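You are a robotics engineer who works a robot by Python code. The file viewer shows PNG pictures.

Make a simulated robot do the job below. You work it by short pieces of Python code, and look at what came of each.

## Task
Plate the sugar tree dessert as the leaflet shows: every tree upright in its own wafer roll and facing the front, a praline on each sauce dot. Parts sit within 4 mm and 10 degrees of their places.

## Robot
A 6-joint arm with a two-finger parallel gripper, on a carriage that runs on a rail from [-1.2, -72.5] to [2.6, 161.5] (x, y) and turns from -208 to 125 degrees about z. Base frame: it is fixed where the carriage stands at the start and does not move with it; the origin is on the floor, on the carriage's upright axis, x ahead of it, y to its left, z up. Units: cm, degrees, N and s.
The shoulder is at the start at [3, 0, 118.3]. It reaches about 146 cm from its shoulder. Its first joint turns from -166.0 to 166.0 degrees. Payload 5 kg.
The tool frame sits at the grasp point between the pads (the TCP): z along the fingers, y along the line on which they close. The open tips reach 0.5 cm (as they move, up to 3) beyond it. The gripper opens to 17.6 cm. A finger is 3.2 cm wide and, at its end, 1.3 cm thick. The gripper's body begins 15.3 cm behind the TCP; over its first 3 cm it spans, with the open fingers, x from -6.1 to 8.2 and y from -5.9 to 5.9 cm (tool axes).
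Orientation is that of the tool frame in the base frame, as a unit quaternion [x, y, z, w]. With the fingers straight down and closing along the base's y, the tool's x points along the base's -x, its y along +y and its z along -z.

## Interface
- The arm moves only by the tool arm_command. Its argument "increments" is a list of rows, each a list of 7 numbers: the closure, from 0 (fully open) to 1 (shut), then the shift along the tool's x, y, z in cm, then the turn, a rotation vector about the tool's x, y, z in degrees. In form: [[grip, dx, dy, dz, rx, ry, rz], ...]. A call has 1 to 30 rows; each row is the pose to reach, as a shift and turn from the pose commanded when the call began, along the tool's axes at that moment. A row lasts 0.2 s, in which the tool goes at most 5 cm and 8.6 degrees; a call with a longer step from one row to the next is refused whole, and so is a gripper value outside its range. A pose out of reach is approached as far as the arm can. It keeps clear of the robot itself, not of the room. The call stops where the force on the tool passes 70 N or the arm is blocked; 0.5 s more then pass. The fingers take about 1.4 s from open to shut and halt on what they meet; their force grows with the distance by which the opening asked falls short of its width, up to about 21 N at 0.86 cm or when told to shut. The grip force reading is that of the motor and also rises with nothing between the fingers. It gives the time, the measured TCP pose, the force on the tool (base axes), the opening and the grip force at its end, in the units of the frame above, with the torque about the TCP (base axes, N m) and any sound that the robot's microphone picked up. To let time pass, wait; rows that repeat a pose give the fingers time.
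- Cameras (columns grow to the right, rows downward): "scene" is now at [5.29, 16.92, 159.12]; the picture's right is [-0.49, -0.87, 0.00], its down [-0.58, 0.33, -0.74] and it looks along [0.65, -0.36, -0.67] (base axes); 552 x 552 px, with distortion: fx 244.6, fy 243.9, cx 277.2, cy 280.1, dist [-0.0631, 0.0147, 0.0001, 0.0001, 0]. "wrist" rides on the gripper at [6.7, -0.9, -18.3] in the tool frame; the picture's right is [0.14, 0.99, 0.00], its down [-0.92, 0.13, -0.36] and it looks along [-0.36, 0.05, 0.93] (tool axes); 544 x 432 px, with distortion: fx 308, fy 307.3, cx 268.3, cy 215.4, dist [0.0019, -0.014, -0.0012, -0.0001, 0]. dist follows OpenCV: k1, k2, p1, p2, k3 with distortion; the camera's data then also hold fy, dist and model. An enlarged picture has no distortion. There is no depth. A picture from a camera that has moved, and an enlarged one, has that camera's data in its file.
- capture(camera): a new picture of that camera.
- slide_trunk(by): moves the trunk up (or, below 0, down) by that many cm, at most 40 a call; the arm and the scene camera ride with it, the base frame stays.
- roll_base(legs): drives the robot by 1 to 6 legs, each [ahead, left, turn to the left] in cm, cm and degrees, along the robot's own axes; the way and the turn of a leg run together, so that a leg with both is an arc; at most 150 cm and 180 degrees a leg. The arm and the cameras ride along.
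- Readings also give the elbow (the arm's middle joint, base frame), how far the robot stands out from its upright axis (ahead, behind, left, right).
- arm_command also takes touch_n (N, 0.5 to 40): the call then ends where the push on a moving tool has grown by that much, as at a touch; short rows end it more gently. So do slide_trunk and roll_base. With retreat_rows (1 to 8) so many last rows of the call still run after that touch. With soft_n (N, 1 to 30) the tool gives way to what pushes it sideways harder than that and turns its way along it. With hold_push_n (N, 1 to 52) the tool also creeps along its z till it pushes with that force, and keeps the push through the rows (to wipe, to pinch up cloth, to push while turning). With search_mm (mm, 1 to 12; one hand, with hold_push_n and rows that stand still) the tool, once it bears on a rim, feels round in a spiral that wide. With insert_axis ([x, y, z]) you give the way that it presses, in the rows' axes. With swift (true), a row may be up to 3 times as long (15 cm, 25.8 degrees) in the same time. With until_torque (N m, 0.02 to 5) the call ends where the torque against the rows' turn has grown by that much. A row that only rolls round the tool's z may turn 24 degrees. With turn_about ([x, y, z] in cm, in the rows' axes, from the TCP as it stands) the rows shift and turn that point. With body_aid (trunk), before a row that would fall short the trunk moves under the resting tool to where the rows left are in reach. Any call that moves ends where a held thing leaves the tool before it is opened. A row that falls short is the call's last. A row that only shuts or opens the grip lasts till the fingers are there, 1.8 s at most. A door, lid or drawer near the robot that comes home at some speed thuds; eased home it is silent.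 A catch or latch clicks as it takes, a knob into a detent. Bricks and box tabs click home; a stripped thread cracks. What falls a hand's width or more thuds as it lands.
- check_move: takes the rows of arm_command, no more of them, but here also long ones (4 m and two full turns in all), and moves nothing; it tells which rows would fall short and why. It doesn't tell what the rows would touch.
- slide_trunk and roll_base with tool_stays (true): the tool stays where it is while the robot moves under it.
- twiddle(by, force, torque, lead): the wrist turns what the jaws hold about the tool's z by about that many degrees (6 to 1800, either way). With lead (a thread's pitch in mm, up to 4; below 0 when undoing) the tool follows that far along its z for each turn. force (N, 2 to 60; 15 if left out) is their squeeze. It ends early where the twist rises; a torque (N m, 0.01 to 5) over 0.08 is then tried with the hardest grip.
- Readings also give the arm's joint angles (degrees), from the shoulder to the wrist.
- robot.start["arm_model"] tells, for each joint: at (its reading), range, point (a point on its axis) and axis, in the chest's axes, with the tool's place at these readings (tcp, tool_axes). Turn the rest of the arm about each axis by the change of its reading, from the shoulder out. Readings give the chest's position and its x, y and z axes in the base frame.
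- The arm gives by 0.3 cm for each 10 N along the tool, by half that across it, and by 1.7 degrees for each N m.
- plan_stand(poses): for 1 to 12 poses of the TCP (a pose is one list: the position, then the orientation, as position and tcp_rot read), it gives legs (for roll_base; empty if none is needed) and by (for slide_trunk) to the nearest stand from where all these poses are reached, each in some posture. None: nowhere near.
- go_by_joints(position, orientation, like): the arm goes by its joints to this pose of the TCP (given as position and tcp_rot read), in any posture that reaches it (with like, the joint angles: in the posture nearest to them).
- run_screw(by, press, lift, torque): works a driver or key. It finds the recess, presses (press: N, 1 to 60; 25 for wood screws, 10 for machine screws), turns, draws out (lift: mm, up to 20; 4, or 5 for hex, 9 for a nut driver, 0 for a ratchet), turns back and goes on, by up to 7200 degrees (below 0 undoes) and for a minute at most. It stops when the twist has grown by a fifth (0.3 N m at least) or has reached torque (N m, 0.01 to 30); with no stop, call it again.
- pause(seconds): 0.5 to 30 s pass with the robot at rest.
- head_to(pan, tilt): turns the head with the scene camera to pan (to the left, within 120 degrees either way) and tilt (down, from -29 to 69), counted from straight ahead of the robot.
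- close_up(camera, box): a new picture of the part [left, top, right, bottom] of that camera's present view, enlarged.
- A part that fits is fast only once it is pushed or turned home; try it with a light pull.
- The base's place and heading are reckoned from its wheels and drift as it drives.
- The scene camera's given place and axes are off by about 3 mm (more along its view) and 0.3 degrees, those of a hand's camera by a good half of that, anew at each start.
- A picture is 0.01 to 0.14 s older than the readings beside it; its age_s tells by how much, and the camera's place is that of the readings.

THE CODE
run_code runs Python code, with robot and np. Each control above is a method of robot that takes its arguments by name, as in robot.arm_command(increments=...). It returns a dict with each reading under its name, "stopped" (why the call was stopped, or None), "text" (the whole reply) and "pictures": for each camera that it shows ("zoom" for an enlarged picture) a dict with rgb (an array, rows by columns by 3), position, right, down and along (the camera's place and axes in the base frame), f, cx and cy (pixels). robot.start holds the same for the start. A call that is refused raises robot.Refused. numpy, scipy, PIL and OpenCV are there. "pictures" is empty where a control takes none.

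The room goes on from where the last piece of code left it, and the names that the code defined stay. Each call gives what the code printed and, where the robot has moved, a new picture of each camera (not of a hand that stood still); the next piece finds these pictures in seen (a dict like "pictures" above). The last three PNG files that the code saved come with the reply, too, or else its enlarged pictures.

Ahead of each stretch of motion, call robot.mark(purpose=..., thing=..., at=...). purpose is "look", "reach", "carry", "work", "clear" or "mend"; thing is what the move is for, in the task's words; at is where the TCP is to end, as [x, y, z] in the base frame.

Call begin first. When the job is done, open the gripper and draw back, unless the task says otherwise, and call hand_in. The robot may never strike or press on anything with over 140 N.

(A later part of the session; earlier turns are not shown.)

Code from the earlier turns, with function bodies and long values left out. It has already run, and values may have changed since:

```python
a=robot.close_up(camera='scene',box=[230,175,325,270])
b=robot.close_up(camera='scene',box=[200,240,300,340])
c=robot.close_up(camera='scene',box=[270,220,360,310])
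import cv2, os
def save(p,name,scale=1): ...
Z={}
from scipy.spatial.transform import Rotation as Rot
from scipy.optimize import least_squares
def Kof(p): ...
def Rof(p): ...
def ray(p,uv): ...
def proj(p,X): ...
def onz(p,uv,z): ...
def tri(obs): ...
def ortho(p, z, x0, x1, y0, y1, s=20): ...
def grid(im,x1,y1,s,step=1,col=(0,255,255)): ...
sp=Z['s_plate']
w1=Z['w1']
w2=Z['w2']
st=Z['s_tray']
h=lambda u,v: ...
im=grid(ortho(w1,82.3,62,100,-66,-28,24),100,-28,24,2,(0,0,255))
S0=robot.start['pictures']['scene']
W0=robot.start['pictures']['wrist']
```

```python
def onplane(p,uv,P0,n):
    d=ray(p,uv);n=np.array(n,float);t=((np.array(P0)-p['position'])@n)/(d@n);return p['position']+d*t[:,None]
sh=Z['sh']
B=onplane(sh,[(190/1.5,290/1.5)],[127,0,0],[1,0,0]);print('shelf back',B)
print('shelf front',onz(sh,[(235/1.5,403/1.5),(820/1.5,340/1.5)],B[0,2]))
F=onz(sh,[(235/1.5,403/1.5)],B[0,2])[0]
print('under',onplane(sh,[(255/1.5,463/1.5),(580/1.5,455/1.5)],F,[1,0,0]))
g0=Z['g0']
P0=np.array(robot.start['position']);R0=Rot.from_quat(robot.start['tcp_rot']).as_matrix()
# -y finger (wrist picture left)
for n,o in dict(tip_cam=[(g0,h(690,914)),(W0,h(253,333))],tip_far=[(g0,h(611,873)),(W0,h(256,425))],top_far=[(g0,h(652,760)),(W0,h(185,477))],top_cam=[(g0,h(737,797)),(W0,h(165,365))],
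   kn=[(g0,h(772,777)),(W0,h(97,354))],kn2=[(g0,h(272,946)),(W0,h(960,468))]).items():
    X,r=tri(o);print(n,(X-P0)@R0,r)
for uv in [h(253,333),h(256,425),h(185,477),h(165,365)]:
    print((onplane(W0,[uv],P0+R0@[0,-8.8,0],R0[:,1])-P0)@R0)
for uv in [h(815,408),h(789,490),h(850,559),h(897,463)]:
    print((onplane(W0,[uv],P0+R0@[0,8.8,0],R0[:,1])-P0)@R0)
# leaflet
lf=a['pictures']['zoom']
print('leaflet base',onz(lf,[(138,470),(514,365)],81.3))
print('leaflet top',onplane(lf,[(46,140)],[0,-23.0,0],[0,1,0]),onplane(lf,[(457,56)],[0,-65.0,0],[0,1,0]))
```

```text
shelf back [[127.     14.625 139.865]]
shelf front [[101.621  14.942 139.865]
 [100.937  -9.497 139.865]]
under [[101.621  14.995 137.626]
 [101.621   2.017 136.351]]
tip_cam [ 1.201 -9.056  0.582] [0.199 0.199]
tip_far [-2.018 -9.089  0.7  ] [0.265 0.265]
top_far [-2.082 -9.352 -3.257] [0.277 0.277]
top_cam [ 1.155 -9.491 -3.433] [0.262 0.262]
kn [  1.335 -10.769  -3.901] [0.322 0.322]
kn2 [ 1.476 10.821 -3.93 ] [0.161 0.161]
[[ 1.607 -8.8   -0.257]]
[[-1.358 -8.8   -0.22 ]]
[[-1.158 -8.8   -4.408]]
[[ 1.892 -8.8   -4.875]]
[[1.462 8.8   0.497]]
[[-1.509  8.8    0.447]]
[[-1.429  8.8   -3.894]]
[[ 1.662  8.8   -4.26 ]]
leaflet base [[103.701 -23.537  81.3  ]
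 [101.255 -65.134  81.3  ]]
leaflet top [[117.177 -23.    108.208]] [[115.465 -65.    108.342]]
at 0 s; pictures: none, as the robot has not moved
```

```python
from scipy.interpolate import PchipInterpolator, CubicSpline
RD=np.diag([-1.,1,-1])
def Ryaw(a): return Rot.from_euler('z',a,degrees=True).as_matrix()@RD
def yaw_of(R): return np.degrees(np.arctan2(-R[1,0],-R[0,0]))
state=dict(r=robot.start,g=0.0)
LOG=[]
def pose():
    r=state['r'];return np.array(r['position'],float),Rot.from_quat(r['tcp_rot']).as_matrix()
def G(w): return float(np.clip(1-w/17.6,0,1))
def show(r):
    R=Rot.from_quat(r['tcp_rot']).as_matrix()
    print('t',r['t'],'pos',r['position'],'yaw %.2f'%yaw_of(R),'zaxis',R[:,2],'F',r['contact_force'],'T',r['ft_torque'],'w',r['width'],'ff',r['finger_force'],'stop',r['stopped'])
    extra=[l for l in r['text'].split('\n') if not any(l.startswith(k) for k in ('t:','position','tcp_rot','contact_force','ft_torque','width','finger_force','joint','elbow','trunk travel','robot x','stands out','chest','head pan','at '))]
    if extra: print('   ',extra)
def rows_from(poses):
    P,R=pose();rows=[]
    for (p,Rr,g) in poses:
        rows.append([float(g),*map(float,R.T@(np.array(p)-P)),*map(float,Rot.from_matrix(R.T@Rr).as_rotvec(degrees=True))])
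    return rows
def plan(pts,yaw=None,w=None,v=4.2,acc=1.4,rspan=(0,1),gspan=(0,1),blend=3.0,Rend=None,n=None):
    """polyline through pts with rounded corners, eased speed; yaw and opening change on the way"""
    P,R=pose();pts=[P]+[np.array(p,float) for p in pts]
    path=[pts[0]]
    for i in range(1,len(pts)-1):
        a_,b_,c_=pts[i-1],pts[i],pts[i+1];l1=np.linalg.norm(b_-a_);l2=np.linalg.norm(c_-b_)
        r1=min(blend,l1*.5);r2=min(blend,l2*.5)
        s_=b_+(a_-b_)/l1*r1;e_=b_+(c_-b_)/l2*r2
        for t in np.linspace(0,1,12): path.append((1-t)**2*s_+2*t*(1-t)*b_+t*t*e_)
    path.append(pts[-1]);path=np.array(path)
    s=np.r_[0,np.cumsum(np.linalg.norm(np.diff(path,axis=0),axis=1))];L=s[-1]
    R1=Rend if Rend is not None else (R if yaw is None else Ryaw(yaw))
    rv=Rot.from_matrix(R.T@R1).as_rotvec();ang=np.degrees(np.linalg.norm(rv))
    g0=state['g'];g1=g0 if w is None else G(w)
    def prof(N):
        k=np.arange(N)+.5;na=max(1,min(v/acc,N/2));sp_=np.minimum(1,np.minimum(k,N-k)/na);return np.cumsum(sp_)/sp_.sum()
    N=n or 2
    while True:
        u=prof(N);fr=np.clip((u-rspan[0])/(rspan[1]-rspan[0]),0,1)
        du=np.diff(np.r_[0,u])*L
        if n or (du.max()<=v and np.abs(np.diff(np.r_[0,du,0])).max()<=acc*1.05 and np.diff(np.r_[0,fr]).max()*ang<=8.0): break
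        N+=1
    fg=np.clip((u-gspan[0])/(gspan[1]-gspan[0]),0,1)
    return [(np.array([np.interp(u[i]*L,s,path[:,j]) for j in range(3)]),R@Rot.from_rotvec(rv*fr[i]).as_matrix(),g0+(g1-g0)*fg[i]) for i in range(N)]
def run(poses,**kw):
    rows=rows_from(poses);assert len(rows)<=30,len(rows)
    r=robot.arm_command(increments=rows,**kw);state['r']=r;state['g']=poses[-1][2];LOG.append((poses[-1],r));print(len(rows),'rows');show(r);return r
def zoom(cam,X,size,ref=None):
    """enlarged picture round the 3D point X, size cm wide"""
    p=ref or robot.capture(camera=cam)['pictures'][cam]
    uv=proj(p,X)[0];d=(np.array(X)-p['position'])@np.array(p['along']);hw=max(size/2*p['f']/d,22);H,W=p['rgb'].shape[:2];hh=hw*H/W
    x0=min(max(uv[0]-hw,0),W-2*hw);y0=min(max(uv[1]-hh,0),H-2*hh)
    z=robot.close_up(camera=cam,box=[int(max(0,x0)),int(max(0,y0)),int(min(W,x0+2*hw)),int(min(H,y0+2*hh))])['pictures']['zoom']
    z['cam']=cam;z['r']=state['r'];return z
V={}
def tiles(name,cam='wrist',nx=4,ny=3):
    p=robot.capture(camera=cam)['pictures'][cam];p['cam']=cam;p['r']=state['r'];H,W=p['rgb'].shape[:2];T=[]
    w_=W/nx*1.25;h_=w_*H/W
    for y0 in np.linspace(0,H-h_,ny+1):
        for x0 in np.linspace(0,W-w_,nx):
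            z=robot.close_up(camera=cam,box=[int(x0),int(y0),int(x0+w_),int(y0+h_)])['pictures']['zoom'];z['cam']=cam;z['r']=state['r'];T.append(z)
    V[name]=dict(full=p,tiles=T);return V[name]
tiles('w0')
# keep sharp scene pictures of everything before the arm comes between
SZ={}
for n,X in dict(log=(79.3,.8,84),bar=(71.2,-4.3,83),pr=(71.5,-20.3,82.5),mid=(81.3,-21.7,84),thin=(97.7,-21,84),fat=(103.3,-2.6,83),grey=(87.7,0,88),red=(87.7,-8,86),green=(87.7,-15.5,86),yel=(87.7,-22.5,86),dots=(74,-47.6,82.3),long=(80.4,-47.6,82.3),short=(87,-47.6,82.3)).items():
    SZ[n]=zoom('scene',X,24,S0)
Z['wr']=robot.close_up(camera='scene',box=[350,20,490,200])['pictures']['zoom']
ps=plan([(70,-19,106)],yaw=36,w=10)
print(robot.check_move(increments=rows_from(ps))['text'])
robot.mark(purpose='reach',thing='wafer log',at=[79.3,0.8,86])
r=run(ps)
tiles('w1')
save(Z['wr'],'a.png',1.5);save(V['w1']['full'],'b.png',2)
```

```text
every row is in reach
12 rows
t 3.2 pos [69.97, -18.85, 106.0] yaw 36.11 zaxis [ 0.001 -0.002 -1.   ] F [-0.9, -1.2, 0.4] T [-0.06, -0.01, 0.01] w 9.96 ff 0.1 stop None
at 3 s; pictures: scene, wrist, a.png, b.png
```

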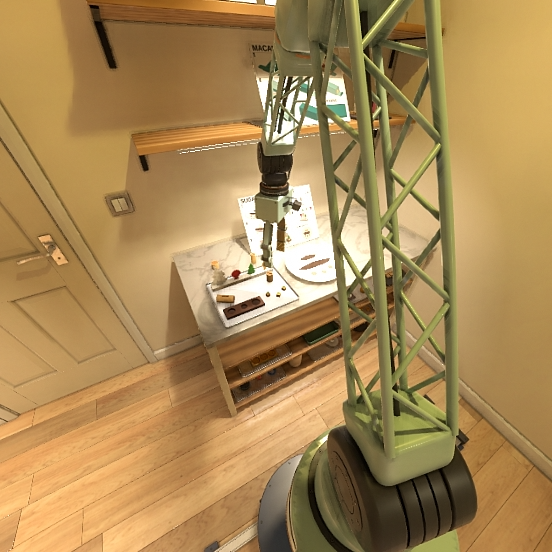

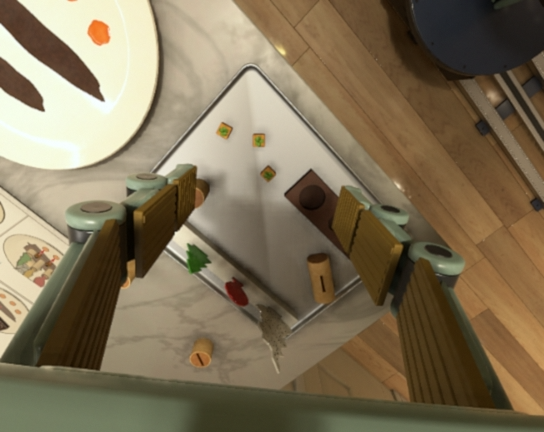

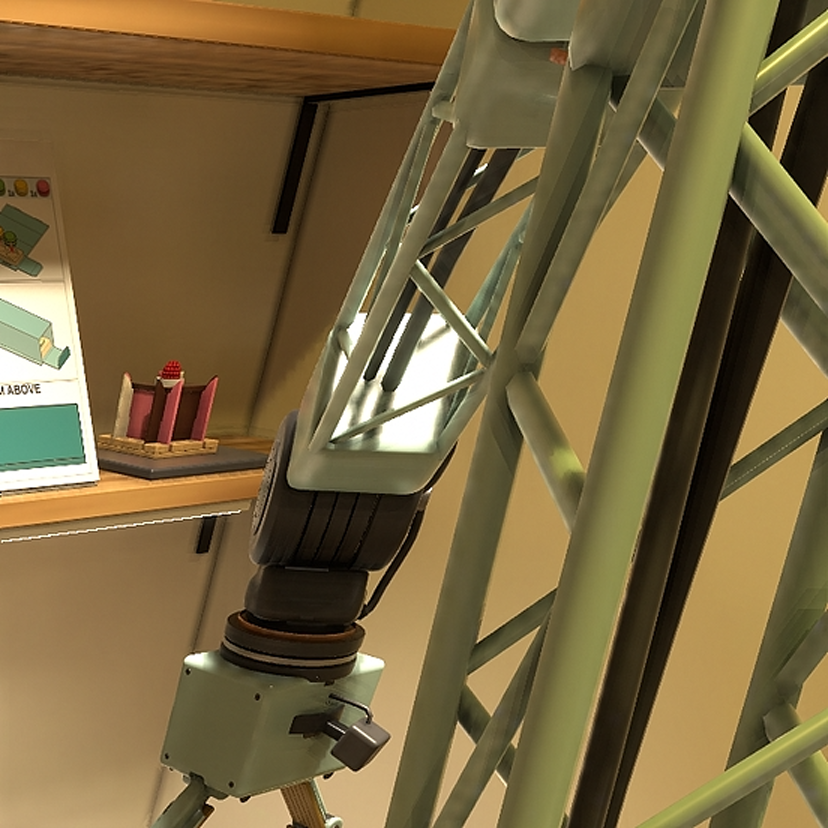

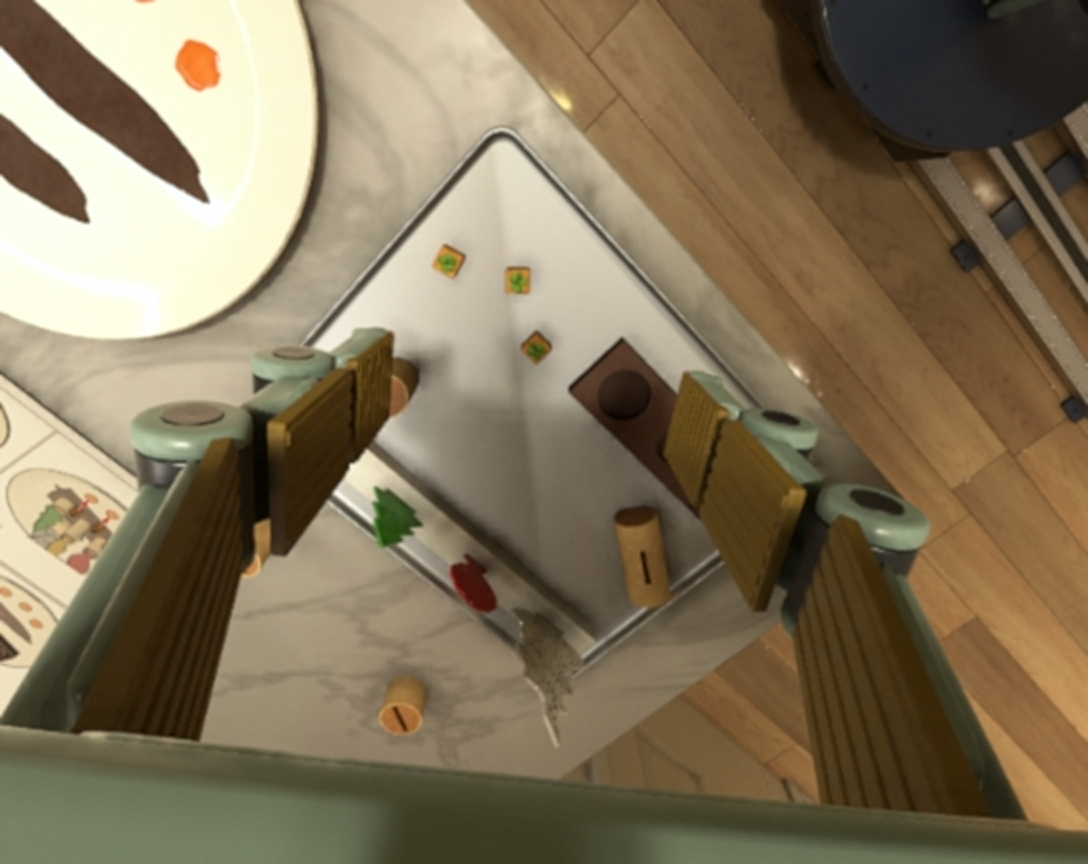

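```python
V['s0']=dict(full=dict(S0,cam='scene'),tiles=list(SZ.values())+[dict(Z[k],cam='scene') for k in ('s_tray','s_plate')])
CAL=dict(wrist=np.zeros(6),scene=np.zeros(6))   # rotation (deg) and shift (cm) in camera axes
def corr(p,cal=None):
    c=(cal or CAL)[p['cam']];R=Rof(p);R2=R@Rot.from_rotvec(c[:3],degrees=True).as_matrix()
    q=dict(p);q['position']=np.array(p['position'])+R@c[3:6];q['right'],q['down'],q['along']=R2.T;return q
def fproj(p,X):
    Xc=(X-p['position'])@Rof(p);zz=np.maximum(Xc[:,2],1e-3)
    if 'dist' in p: return proj(p,X)
    return np.c_[p['f']*Xc[:,0]/zz+p['cx'],p['f']*Xc[:,1]/zz+p['cy']]
def sample(view,X,shape,raw=False):
    T=view['tiles'] if isinstance(view,dict) and 'tiles' in view else [view]
    out=np.zeros(shape+(3,),np.uint8);best=np.full(shape,-1e9);cen=X.mean(0,keepdims=True)
    for p in T:
        q=p if raw else corr(p);uv=fproj(q,X).astype(np.float32);H,W=p['rgb'].shape[:2]
        u=uv[:,0].reshape(shape);v=uv[:,1].reshape(shape)
        ok=(u>=0)&(u<=W-1)&(v>=0)&(v<=H-1)
        if not ok.any(): continue
        sc=np.where(ok,ok.mean()*1000+np.log(p['f'])*300,-1e9)
        im=cv2.remap(p['rgb'],u,v,cv2.INTER_CUBIC);m=sc>best;out[m]=im[m];best[m]=sc[m]
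    return out
def oV(view,c,half,s=40,raw=False,hy=None):
    if isinstance(view,str): view=V[view]
    hy=hy or half;n=int(2*half*s);m=int(2*hy*s)
    XX,YY=np.meshgrid(c[0]+half-np.arange(n)/s,c[1]+hy-np.arange(m)/s,indexing='ij')
    return sample(view,np.c_[XX.ravel(),YY.ravel(),np.full(XX.size,c[2])],XX.shape,raw)
def cross(im,col=(0,255,255)):
    im=im.copy();H,W=im.shape[:2]
    for d in (-1,1):
        cv2.line(im,(W//2+d*5,H//2),(W//2+d*14,H//2),col,1);cv2.line(im,(W//2,H//2+d*5),(W//2,H//2+d*14),col,1)
    return im
FE=dict(dotL=(74.5,-42.5,82.3),longL=(80.5,-37.7,82.3),shL=(87,-42.7,82.3),fat=(103.1,-2.6,84.8),gtip=(87.8,-15.5,89.9),log=(79.4,.8,85.4),barc=(73.8,-12.6,83.1))
rows_=[np.hstack([cross(oV(v,c,2.5,44)) for c in FE.values()]) for v in ('s0','w0','w1')]
save(np.vstack(rows_),'a.png')
```

```text
at 3 s; pictures: a.png
```

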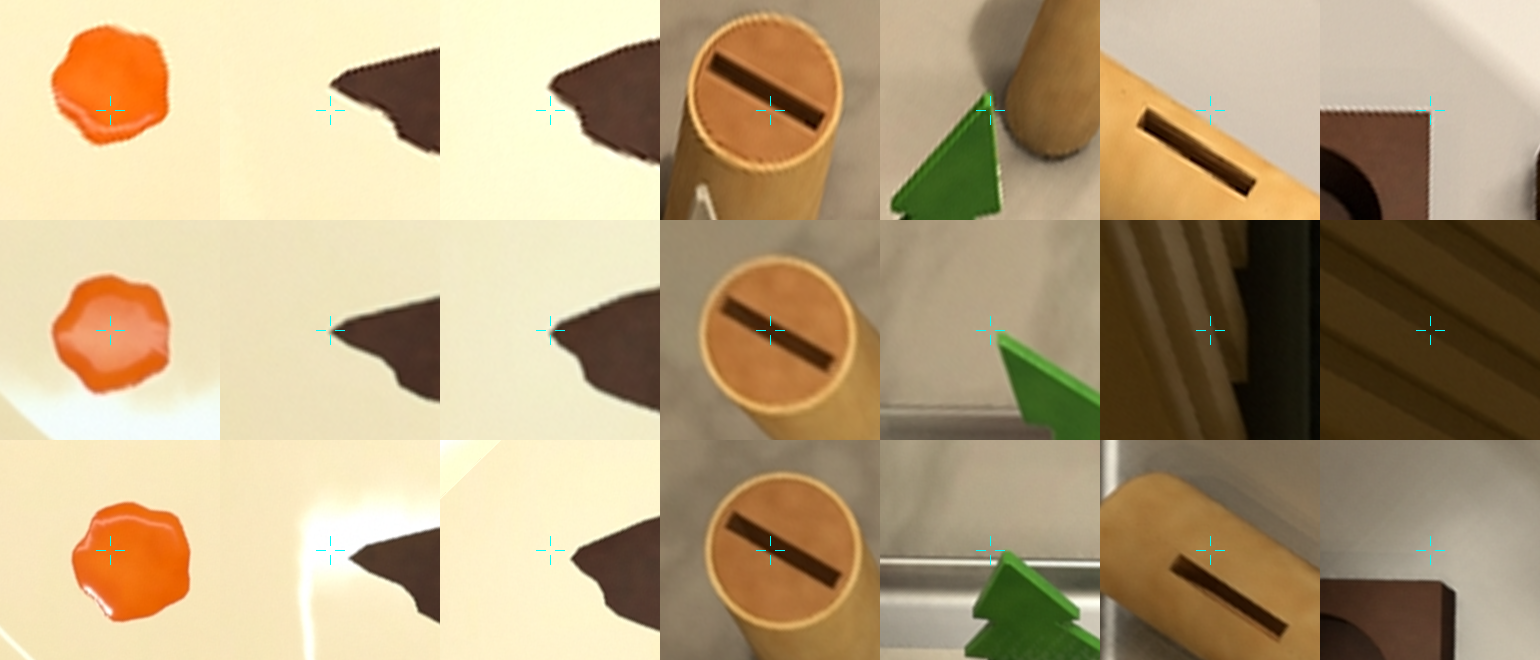

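```python
OBS={}
def addobs(view,name,X,sig=0.02):
    q=corr(V[view]['full']);d=(np.array(X,float)-q['position'])@Rof(q);OBS[(view,name)]=(d/np.linalg.norm(d),sig)
def px2w(c,half,s,u,v,hy=None): return np.array([c[0]+half-v/s,c[1]+(hy or half)-u/s,c[2]])
def blob(view,c,kind,half=2.5,s=50,hy=None,thr=None):
    im=oV(view,c,half,s,hy=hy).astype(float);r_,g_,b_=im[...,0],im[...,1],im[...,2];H,W=r_.shape
    if kind=='dot':
        q=g_/(r_+1);m=(q<0.74)&(r_>120)
    elif kind=='smear':
        m=r_<(thr or (np.percentile(r_,5)+np.percentile(r_,90))/2)
    elif kind=='slot':
        k=int(0.8*s);cen=r_[H//2-k:H//2+k,W//2-k:W//2+k];m=r_<(thr or (np.percentile(cen,4)*.45+np.percentile(cen,70)*.55))
    m=m.astype(np.uint8);n,lab,stt,ce=cv2.connectedComponentsWithStats(m)
    cand=[i for i in range(1,n) if stt[i,4]>0.15*s*s and stt[i,0]>0 and stt[i,1]>0 and stt[i,0]+stt[i,2]<W and stt[i,1]+stt[i,3]<H]
    if not cand: return None
    i=min(cand,key=lambda i:np.hypot(ce[i,0]-W/2,ce[i,1]-H/2))
    cnt=max(cv2.findContours((lab==i).astype(np.uint8),cv2.RETR_EXTERNAL,cv2.CHAIN_APPROX_NONE)[0],key=len)
    f=np.zeros_like(m);cv2.drawContours(f,[cnt],-1,1,-1);M=cv2.moments(f,True)
    u,v=M['m10']/M['m00'],M['m01']/M['m00'];ang=-0.5*np.degrees(np.arctan2(2*M['mu11'],M['mu20']-M['mu02']))
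    rect=cv2.minAreaRect(cnt);Lw=max(rect[1])+1
    return dict(X=px2w(c,half,s,u,v,hy),ang=ang,len=Lw/s,wid=M['m00']/Lw/s,area=M['m00']/s/s)
PT={};VP={}
def BA(verbose=True,sp=0.03,sr=0.04):
    names=sorted({n for _,n in OBS});names=[n for n in names if sum(1 for _,m in OBS if m==n)>=2]
    views=sorted({v for v,_ in OBS});obs=[(v,n,d,s) for (v,n),(d,s) in OBS.items() if n in names]
    X0=[]
    for n in names:
        A=np.zeros((3,3));b=np.zeros(3)
        for v,m,d,s in obs:
            if m==n:
                q=corr(V[v]['full']);dd=Rof(q)@d;M=np.eye(3)-np.outer(dd,dd);A+=M;b+=M@q['position']
        X0.append(np.linalg.solve(A+1e-9*np.eye(3),b))
    base={v:(Rof(V[v]['full']),np.array(V[v]['full']['position']),V[v]['full']['cam']) for v in views}
    def unpack(x): return dict(wrist=x[:6],scene=x[6:12]),x[12:12+6*len(views)].reshape(-1,6),x[12+6*len(views):].reshape(-1,3)
    ni={n:i for i,n in enumerate(names)}
    def fun(x):
        cal,vp,X=unpack(x);cams={}
        for i,v in enumerate(views):
            R,P,cm=base[v];c=cal[cm]+vp[i];cams[v]=(R@Rot.from_rotvec(c[:3],degrees=True).as_matrix(),P+R@c[3:])
        res=[]
        for v,n,d,s in obs:
            R,P=cams[v];e=(X[ni[n]]-P)@R;res.append((e-d*(e@d))/s)
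        pri=[cal['wrist']/[.17,.17,.17,.17,.17,.25],cal['scene']/[.3,.3,.3,.3,.3,.5],(vp/[sr,sr,sr,sp,sp,sp]).ravel()]
        return np.concatenate(res+pri)
    sol=least_squares(fun,np.r_[CAL['wrist'],CAL['scene'],np.zeros(6*len(views)),np.ravel(X0)])
    cal,vp,X=unpack(sol.x);CAL.update({k:v.copy() for k,v in cal.items()})
    C=np.sqrt(np.diag(np.linalg.inv(sol.jac.T@sol.jac)));cs,_,Xs=unpack(C)
    for n in names: PT[n]=X[ni[n]].copy()
    for i,v in enumerate(views): VP[v]=vp[i].copy()
    f=sol.fun[:3*len(obs)].reshape(-1,3)
    if verbose:
        print('cal',CAL,'\n sd',cs,'cost',sol.cost)
        for n in names: print(n,PT[n],'sd',Xs[ni[n]],' '.join('%s:%.2f'%(v,np.linalg.norm(f[i])*s) for i,(v,m,d,s) in enumerate(obs) if m==n))
        for v in views: print(v,VP[v])
def auto(view,name,c,kind,sig=0.02,**kw):
    b_=blob(view,c,kind,**kw)
    if b_ is None: print(view,name,'none');return
    print(view,name,b_['X'],'ang %.1f len %.2f wid %.2f area %.2f'%(b_['ang'],b_['len'],b_['wid'],b_['area']));addobs(view,name,b_['X'],sig);return b_
for v in ('s0','w0'):
    sg=.03 if v=='s0' else .02
    for n,c in dict(dotL=(74.6,-42.5,82.3),dotM=(73.2,-47.6,82.3),dotR=(74.6,-52.7,82.3)).items(): auto(v,n,c,'dot',sg)
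    auto(v,'long',(80.4,-47.6,82.3),'smear',sg,half=3.2,hy=11,s=30);auto(v,'short',(87,-47.6,82.3),'smear',sg,half=2.8,hy=6,s=30)
    auto(v,'mid',(81.2,-21.7,86.3),'slot',sg);auto(v,'thin',(97.7,-21.1,87),'slot',sg);auto(v,'fat',(103.2,-2.6,84.8),'slot',sg)
auto('w1','dotL',(74.5,-42.8,82.3),'dot');auto('w1','fat',(103.2,-2.8,84.8),'slot')
auto('w1','log',(78.4,.4,85.4),'slot');auto('s0','log',(78.4,1,85.4),'slot',.03)
cs=list(FE.values())
for vi,v in enumerate(('s0','w0','w1')):
    for n,k,uv in [('longL',1,[(331,85),(331,331),(350,558)]),('shL',2,[(550,87),(552,332),(572,558)]),('barc',6,[(1431,111),None,(1441,581)])]:
        if uv[vi]: addobs(v,n,px2w(cs[k],2.5,44,uv[vi][0]-220*k,uv[vi][1]-220*vi),.03)
BA()
```

```text
s0 dotL [ 75.082 -42.542  82.3  ] ang -72.3 len 2.69 wid 2.08 area 5.60
s0 dotM [ 73.619 -47.598  82.3  ] ang 85.1 len 2.71 wid 2.08 area 5.62
s0 dotR [ 75.039 -52.661  82.3  ] ang 63.8 len 2.71 wid 2.08 area 5.66
s0 long [ 80.731 -47.597  82.3  ] ang 0.0 len 19.83 wid 2.94 area 58.40
s0 short [ 87.268 -47.601  82.3  ] ang 0.1 len 9.90 wid 2.49 area 24.67
s0 mid [ 81.468 -21.647  86.3  ] ang -53.4 len 2.37 wid 0.43 area 1.01
s0 thin [ 97.936 -21.096  87.   ] ang -49.8 len 1.88 wid 0.42 area 0.79
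s0 fat [103.528  -2.499  84.8  ] ang -29.6 len 2.90 wid 0.44 area 1.28
w0 dotL [ 74.428 -42.557  82.3  ] ang 8.6 len 2.69 wid 2.06 area 5.53
w0 dotM [ 73.009 -47.644  82.3  ] ang 1.1 len 2.66 wid 2.06 area 5.49
w0 dotR [ 74.423 -52.743  82.3  ] ang 8.6 len 2.68 wid 2.07 area 5.56
w0 long [ 80.12  -47.652  82.3  ] ang 0.0 len 19.90 wid 2.93 area 58.40
w0 short [ 86.638 -47.668  82.3  ] ang 0.0 len 9.97 wid 2.48 area 24.70
w0 mid [ 81.018 -21.851  86.3  ] ang -53.5 len 2.34 wid 0.42 area 0.98
w0 thin [ 97.445 -21.185  87.   ] ang -49.6 len 1.85 wid 0.42 area 0.78
w0 fat [103.013  -2.752  84.8  ] ang -29.7 len 2.86 wid 0.41 area 1.18
w1 dotL [ 74.272 -43.037  82.3  ] ang -40.8 len 2.70 wid 2.04 area 5.52
w1 fat [103.101  -2.894  84.8  ] ang -29.8 len 2.87 wid 0.42 area 1.21
w1 log [78.395  0.431 85.4  ] ang -32.3 len 2.98 wid 0.37 area 1.12
s0 log [78.432  1.121 85.4  ] ang -33.5 len 3.00 wid 0.45 area 1.35
cal {'wrist': array([-0.027,  0.069, -0.03 ,  0.032, -0.008,  0.099]), 'scene': array([-0.116,  0.268,  0.018,  0.084, -0.204,  0.036])} 
 sd {'wrist': array([0.107, 0.098, 0.119, 0.157, 0.139, 0.226]), 'scene': array([0.138, 0.138, 0.126, 0.22 , 0.239, 0.296])} cost 4.099489711395941
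barc [ 72.954 -12.921  83.671] sd [0.207 0.147 0.301] s0:0.02 w1:0.02
dotL [ 74.118 -42.592  82.936] sd [0.222 0.167 0.292] s0:0.02 w0:0.01 w1:0.01
dotM [ 72.707 -47.612  82.922] sd [0.224 0.174 0.294] s0:0.01 w0:0.01
dotR [ 74.098 -52.639  82.926] sd [0.234 0.185 0.298] s0:0.01 w0:0.01
fat [102.628  -3.002  85.153] sd [0.336 0.213 0.337] s0:0.01 w0:0.01 w1:0.00
log [78.37   0.569 85.22 ] sd [0.225 0.176 0.307] w1:0.01 s0:0.03
long [ 79.723 -47.614  82.928] sd [0.247 0.183 0.301] s0:0.00 w0:0.00
longL [ 80.071 -37.811  82.923] sd [0.239 0.169 0.299] s0:0.01 w0:0.01 w1:0.02
mid [ 80.783 -21.992  86.633] sd [0.236 0.158 0.296] s0:0.00 w0:0.00
shL [ 86.461 -42.764  82.913] sd [0.264 0.185 0.304] s0:0.01 w0:0.01 w1:0.01
short [ 86.163 -47.622  82.925] sd [0.27  0.192 0.309] s0:0.01 w0:0.01
thin [ 96.943 -21.409  87.457] sd [0.3   0.184 0.312] s0:0.00 w0:0.00
s0 [-0.002  0.005  0.     0.001 -0.002  0.   ]
w0 [-0.009  0.005  0.021 -0.     0.    -0.004]
w1 [ 0.008 -0.001 -0.023  0.001 -0.001  0.005]
at 3 s; pictures: none, as the robot has not moved
```

```python
r=run(plan([(78.4,.57,94)],yaw=57.6,w=6.0))
tiles('w2')
V['s2']=dict(full=dict(r['pictures']['scene'],cam='scene'),tiles=[zoom('scene',(78.4,.57,92),24)])
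save(V['w2']['full'],'b.png',2);save(V['s2']['tiles'][0],'a.png',2)
```

```text
9 rows
t 6.1 pos [78.38, 0.84, 94.25] yaw 57.64 zaxis [ 0.002  0.001 -1.   ] F [0.2, 0.1, 0.9] T [-0.03, 0.04, 0.01] w 5.97 ff 0.0 stop None
Traceback (most recent call last):
  File "code11", line 4, in <module>
    V['s2']=dict(full=dict(r['pictures']['scene'],cam='scene'),tiles=[zoom('scene',(78.4,.57,92),24)])
                           ~~~~~~~~~~~~~^^^^^^^^^
KeyError: 'scene'
at 6 s; pictures: scene, wrist, 084_zoom.png, 085_zoom.png, 086_zoom.png
```

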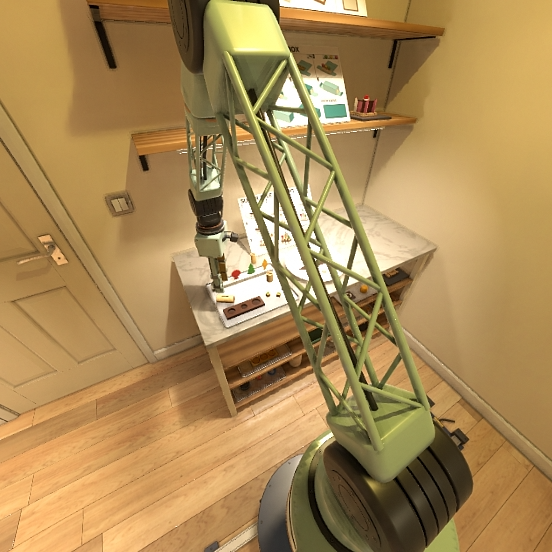

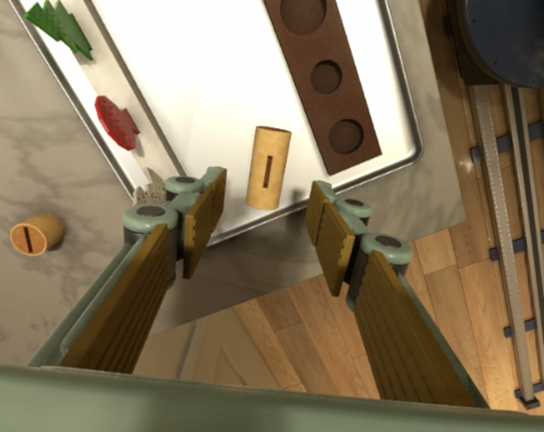

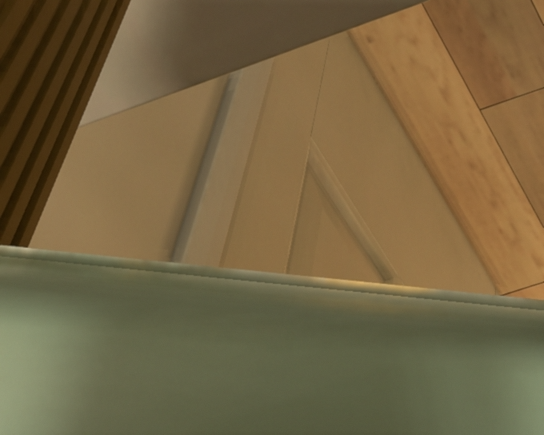

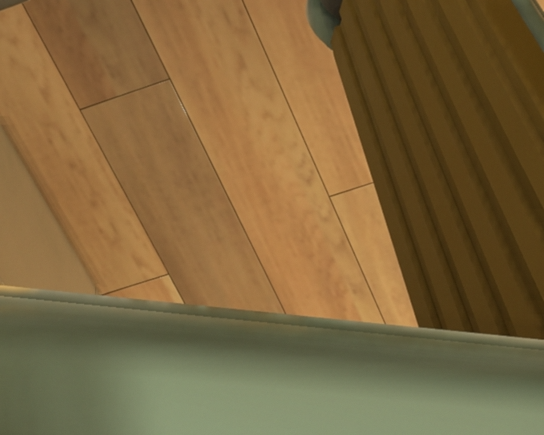

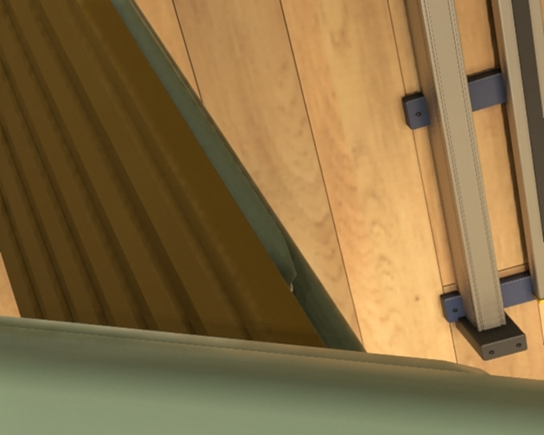

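```python
cp=robot.capture(camera='scene');print(cp.keys());print(cp['text'])
print(r['text'])
def cam_in_tool(p,r):
    R=Rot.from_quat(r['tcp_rot']).as_matrix();return R.T@(p['position']-np.array(r['position'])),Rot.from_matrix(R.T@Rof(p)).as_rotvec(degrees=True)
for v in ('w0','w1','w2'): print(cam_in_tool(V[v]['full'],V[v]['full']['r']),V[v]['full']['position'],V[v]['tiles'][-1]['position'])
print(seen['wrist']['position'])
def sview(name,Xs,size=24):
    p=robot.capture(camera='scene')['pictures']['scene'];p['cam']='scene';p['r']=state['r']
    V[name]=dict(full=p,tiles=[zoom('scene',X,size,p) for X in Xs]);return V[name]
sview('s2',[(78.4,.57,92),(78.4,.57,100)])
save(V['s2']['tiles'][0],'a.png',2)
save(np.hstack([cross(oV(v,(78.4,.57,85.2),5,50)) for v in ('s0','w1','w2')]),'b.png')
save(np.vstack([cross(oV(v,(70.5,-4.6,83.6),4,50,hy=10)) for v in ('s0','w1','w2')]),'c.png')
```

```text
dict_keys(['stopped', 'text', 'taken', 'pictures'])
taken
t: 6.1
position: [78.38, 0.84, 94.25]
tcp_rot: [-0.482, 0.876, 0.0, 0.001]
contact_force: [0.2, 0.1, 0.9]
ft_torque: [-0.03, 0.04, 0.01]
width: 5.97
finger_force: 0.0
joint angles: [-0.5, 40.8, 0.0, 106.2, 0.3, 32.9, -57.4]
elbow: [49.0, 0.41, 164.5]
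joints allow a turn about the tool's z of: [230.0, -110.0]
trunk travel left (down, up): [-15.0, 20.0]
robot x, y, heading: [-0.06, -0.01, 0.1]
stands out: [85.5, 24.7, 184.7, 95.7]
chest position: [0.06, -0.03, 118.34]
chest axes: [[1.0, 0.0, -0.0001], [0.0, 1.0, -0.0001], [0.0001, 0.0001, 1.0]]
head pan, tilt: [-29.2, 42.1]
(array([  6.705,  -1.04 , -18.315]), array([-17.66 , -15.263,  80.88 ])) [ 48.72 -53.09 132.4 ] [ 48.72 -53.09 132.4 ]
(array([  6.613,  -0.975, -18.364]), array([-17.485, -15.214,  80.941])) [ 65.19 -23.5  124.37] [ 65.19 -23.5  124.37]
(array([  6.794,  -1.016, -18.311]), array([-17.708, -15.314,  81.057])) [ 75.57  -5.46 112.55] [ 75.57  -5.46 112.55]
[ 75.57  -5.46 112.55]
at 6 s; pictures: a.png, b.png, c.png
```

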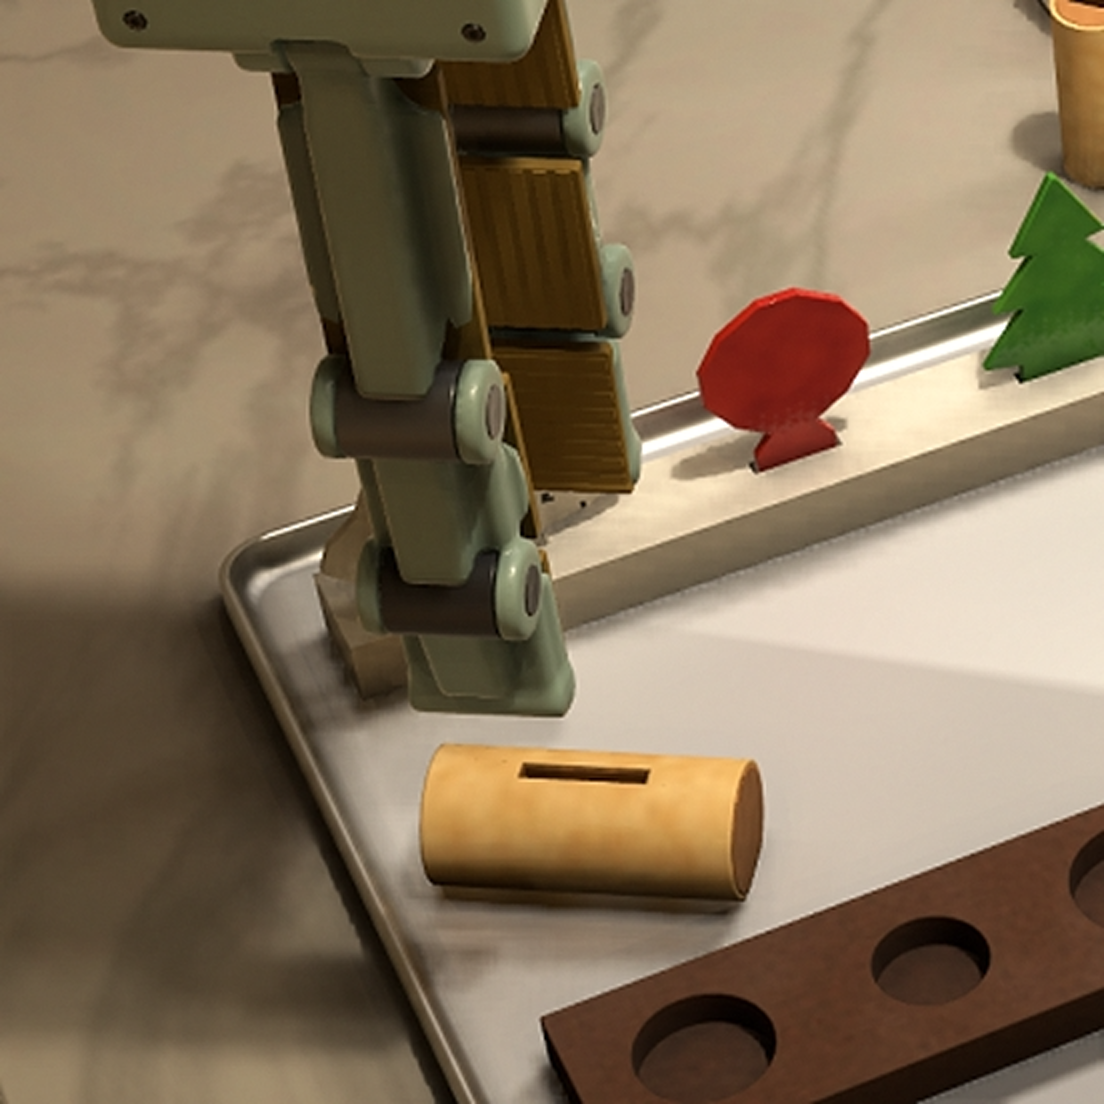

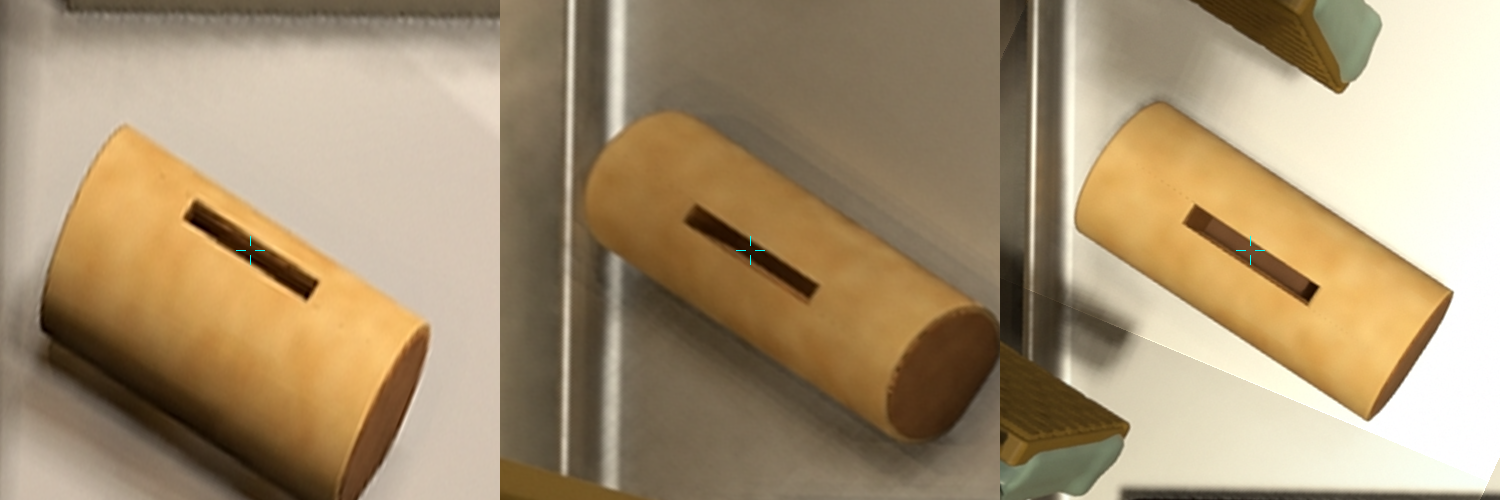

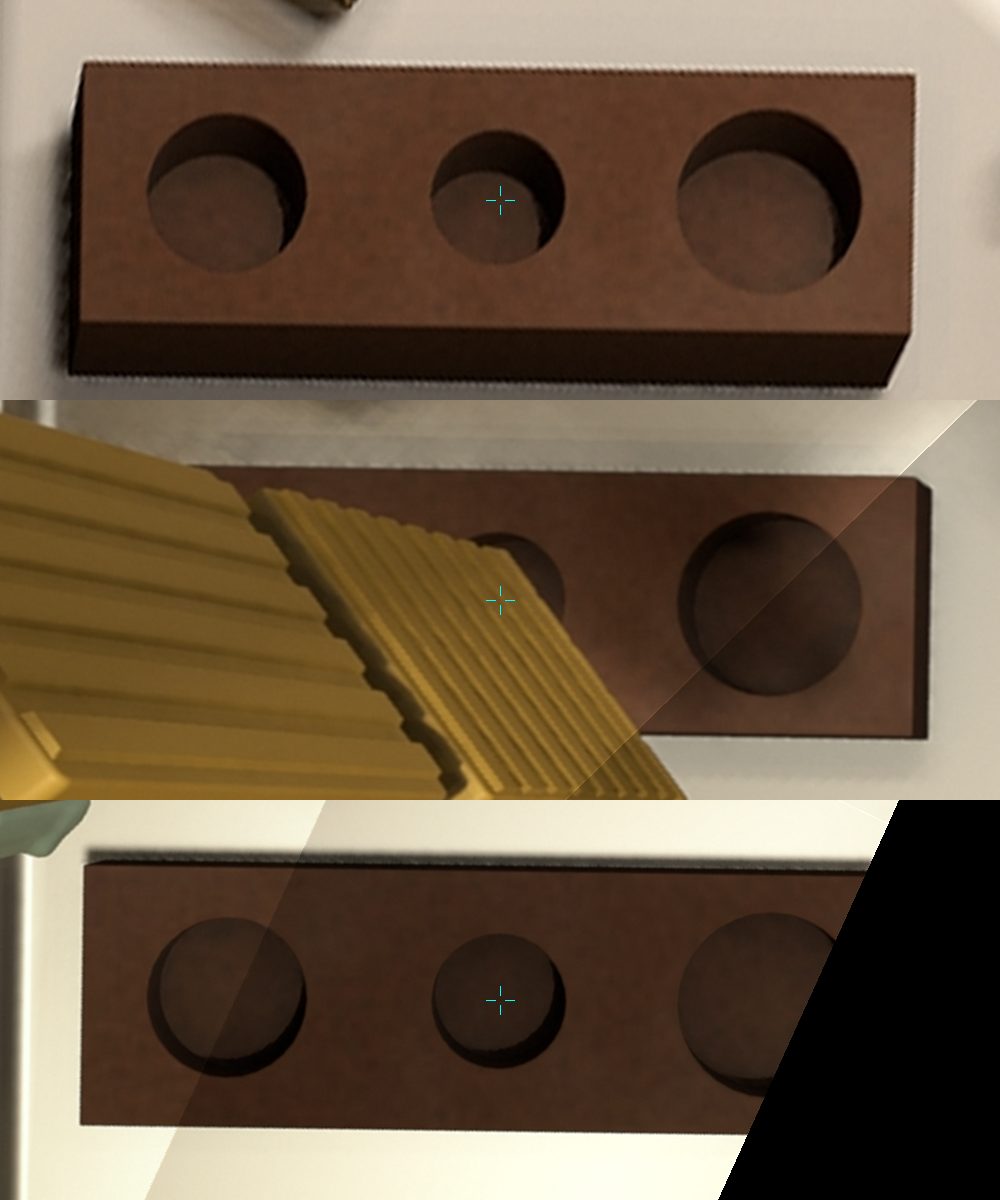

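```python
c=(78.4,.57,85.2)
for vi,v,cs in [(0,'s0',[(194,199),(319,282),(309,301),(183,219)]),(1,'w1',[(694,204),(819,286),(809,304),(683,221)]),(2,'w2',[(1195,204),(1321,286),(1309,305),(1183,223)])]:
    m=np.mean(cs,0);addobs(v,'log',px2w(c,5,50,m[0]-500*vi,m[1]),.02)
c=(70.5,-4.6,83.6)
for vi,v,d in [(0,'s0',dict(barc=(916,74),barFR=(911,333),barBL=(84,63),barFL=(80,323),hL=(227,193),hM=(498.5,197),hR=(770,201.5))),(1,'w1',dict(barc=(916,478),barFR=(911,737),hR=(770,604))),(2,'w2',dict(barBL=(84,866),barFL=(80.5,1124.5),hL=(227.5,997),hM=(499,1001)))]:
    for n,(u,v_) in d.items(): addobs(v,n,px2w(c,4,50,u,v_-400*vi,10),.025)
auto('w2','fat',PT['fat'],'slot')
BA()
P,R=pose()
zt=[zoom('wrist',P+R@[0,sg*3.5,1],9) for sg in (-1,1)]
zs=[zoom('scene',P+R@[0,sg*3.5,-1.5],14) for sg in (-1,1)]
save(np.hstack([z['rgb'] for z in zt]),'a.png',1.6);save(np.hstack([z['rgb'] for z in zs]),'b.png',1.6);save(V['w2']['full'],'c.png',2.5)
```

```text
w2 fat [102.687  -2.982  85.153] ang -29.8 len 2.87 wid 0.42 area 1.20
cal {'wrist': array([-0.03 ,  0.095, -0.004,  0.029, -0.001,  0.054]), 'scene': array([-0.063,  0.209,  0.042,  0.214, -0.126,  0.078])} 
 sd {'wrist': array([0.094, 0.085, 0.114, 0.152, 0.131, 0.216]), 'scene': array([0.127, 0.122, 0.107, 0.175, 0.226, 0.206])} cost 3.4720077119317696
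barBL [73.166  3.694 83.699] sd [0.157 0.128 0.246] s0:0.00 w2:0.00
barFL [67.996  3.772 83.669] sd [0.144 0.121 0.244] s0:0.01 w2:0.01
barFR [ 67.75  -12.821  83.715] sd [0.155 0.118 0.252] s0:0.00 w1:0.00
barc [ 72.923 -12.92   83.717] sd [0.168 0.125 0.254] s0:0.01 w1:0.01
dotL [ 74.101 -42.574  82.984] sd [0.192 0.154 0.265] s0:0.02 w0:0.01 w1:0.01
dotM [ 72.692 -47.593  82.965] sd [0.197 0.161 0.271] s0:0.01 w0:0.01
dotR [ 74.086 -52.62   82.964] sd [0.208 0.171 0.278] s0:0.01 w0:0.00
fat [102.602  -3.007  85.234] sd [0.248 0.173 0.268] s0:0.01 w0:0.01 w1:0.01 w2:0.01
hL [70.554  0.835 83.71 ] sd [0.15  0.122 0.245] s0:0.00 w2:0.00
hM [70.473 -4.584 83.713] sd [0.151 0.12  0.246] s0:0.00 w2:0.00
hR [ 70.402 -10.006  83.697] sd [0.16  0.121 0.252] s0:0.00 w1:0.00
log [78.291  0.517 85.318] sd [0.172 0.133 0.248] w1:0.00 s0:0.01 w2:0.01
long [ 79.706 -47.596  82.974] sd [0.215 0.169 0.275] s0:0.00 w0:0.00
longL [ 80.051 -37.796  82.978] sd [0.202 0.156 0.267] s0:0.00 w0:0.01 w1:0.02
mid [ 80.755 -21.991  86.703] sd [0.189 0.141 0.255] s0:0.01 w0:0.01
shL [ 86.44  -42.749  82.967] sd [0.224 0.171 0.273] s0:0.01 w0:0.01 w1:0.02
short [ 86.144 -47.606  82.974] sd [0.232 0.178 0.278] s0:0.02 w0:0.01
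thin [ 96.91  -21.411  87.529] sd [0.233 0.166 0.264] s0:0.01 w0:0.00
s0 [-0.001  0.004  0.001  0.002 -0.001  0.   ]
w0 [-0.004  0.004  0.014  0.001 -0.003 -0.001]
w1 [-0.003 -0.002 -0.02   0.     0.007 -0.003]
w2 [ 0.006  0.003  0.006 -0.    -0.004  0.005]
at 6 s; pictures: a.png, b.png, c.png
```

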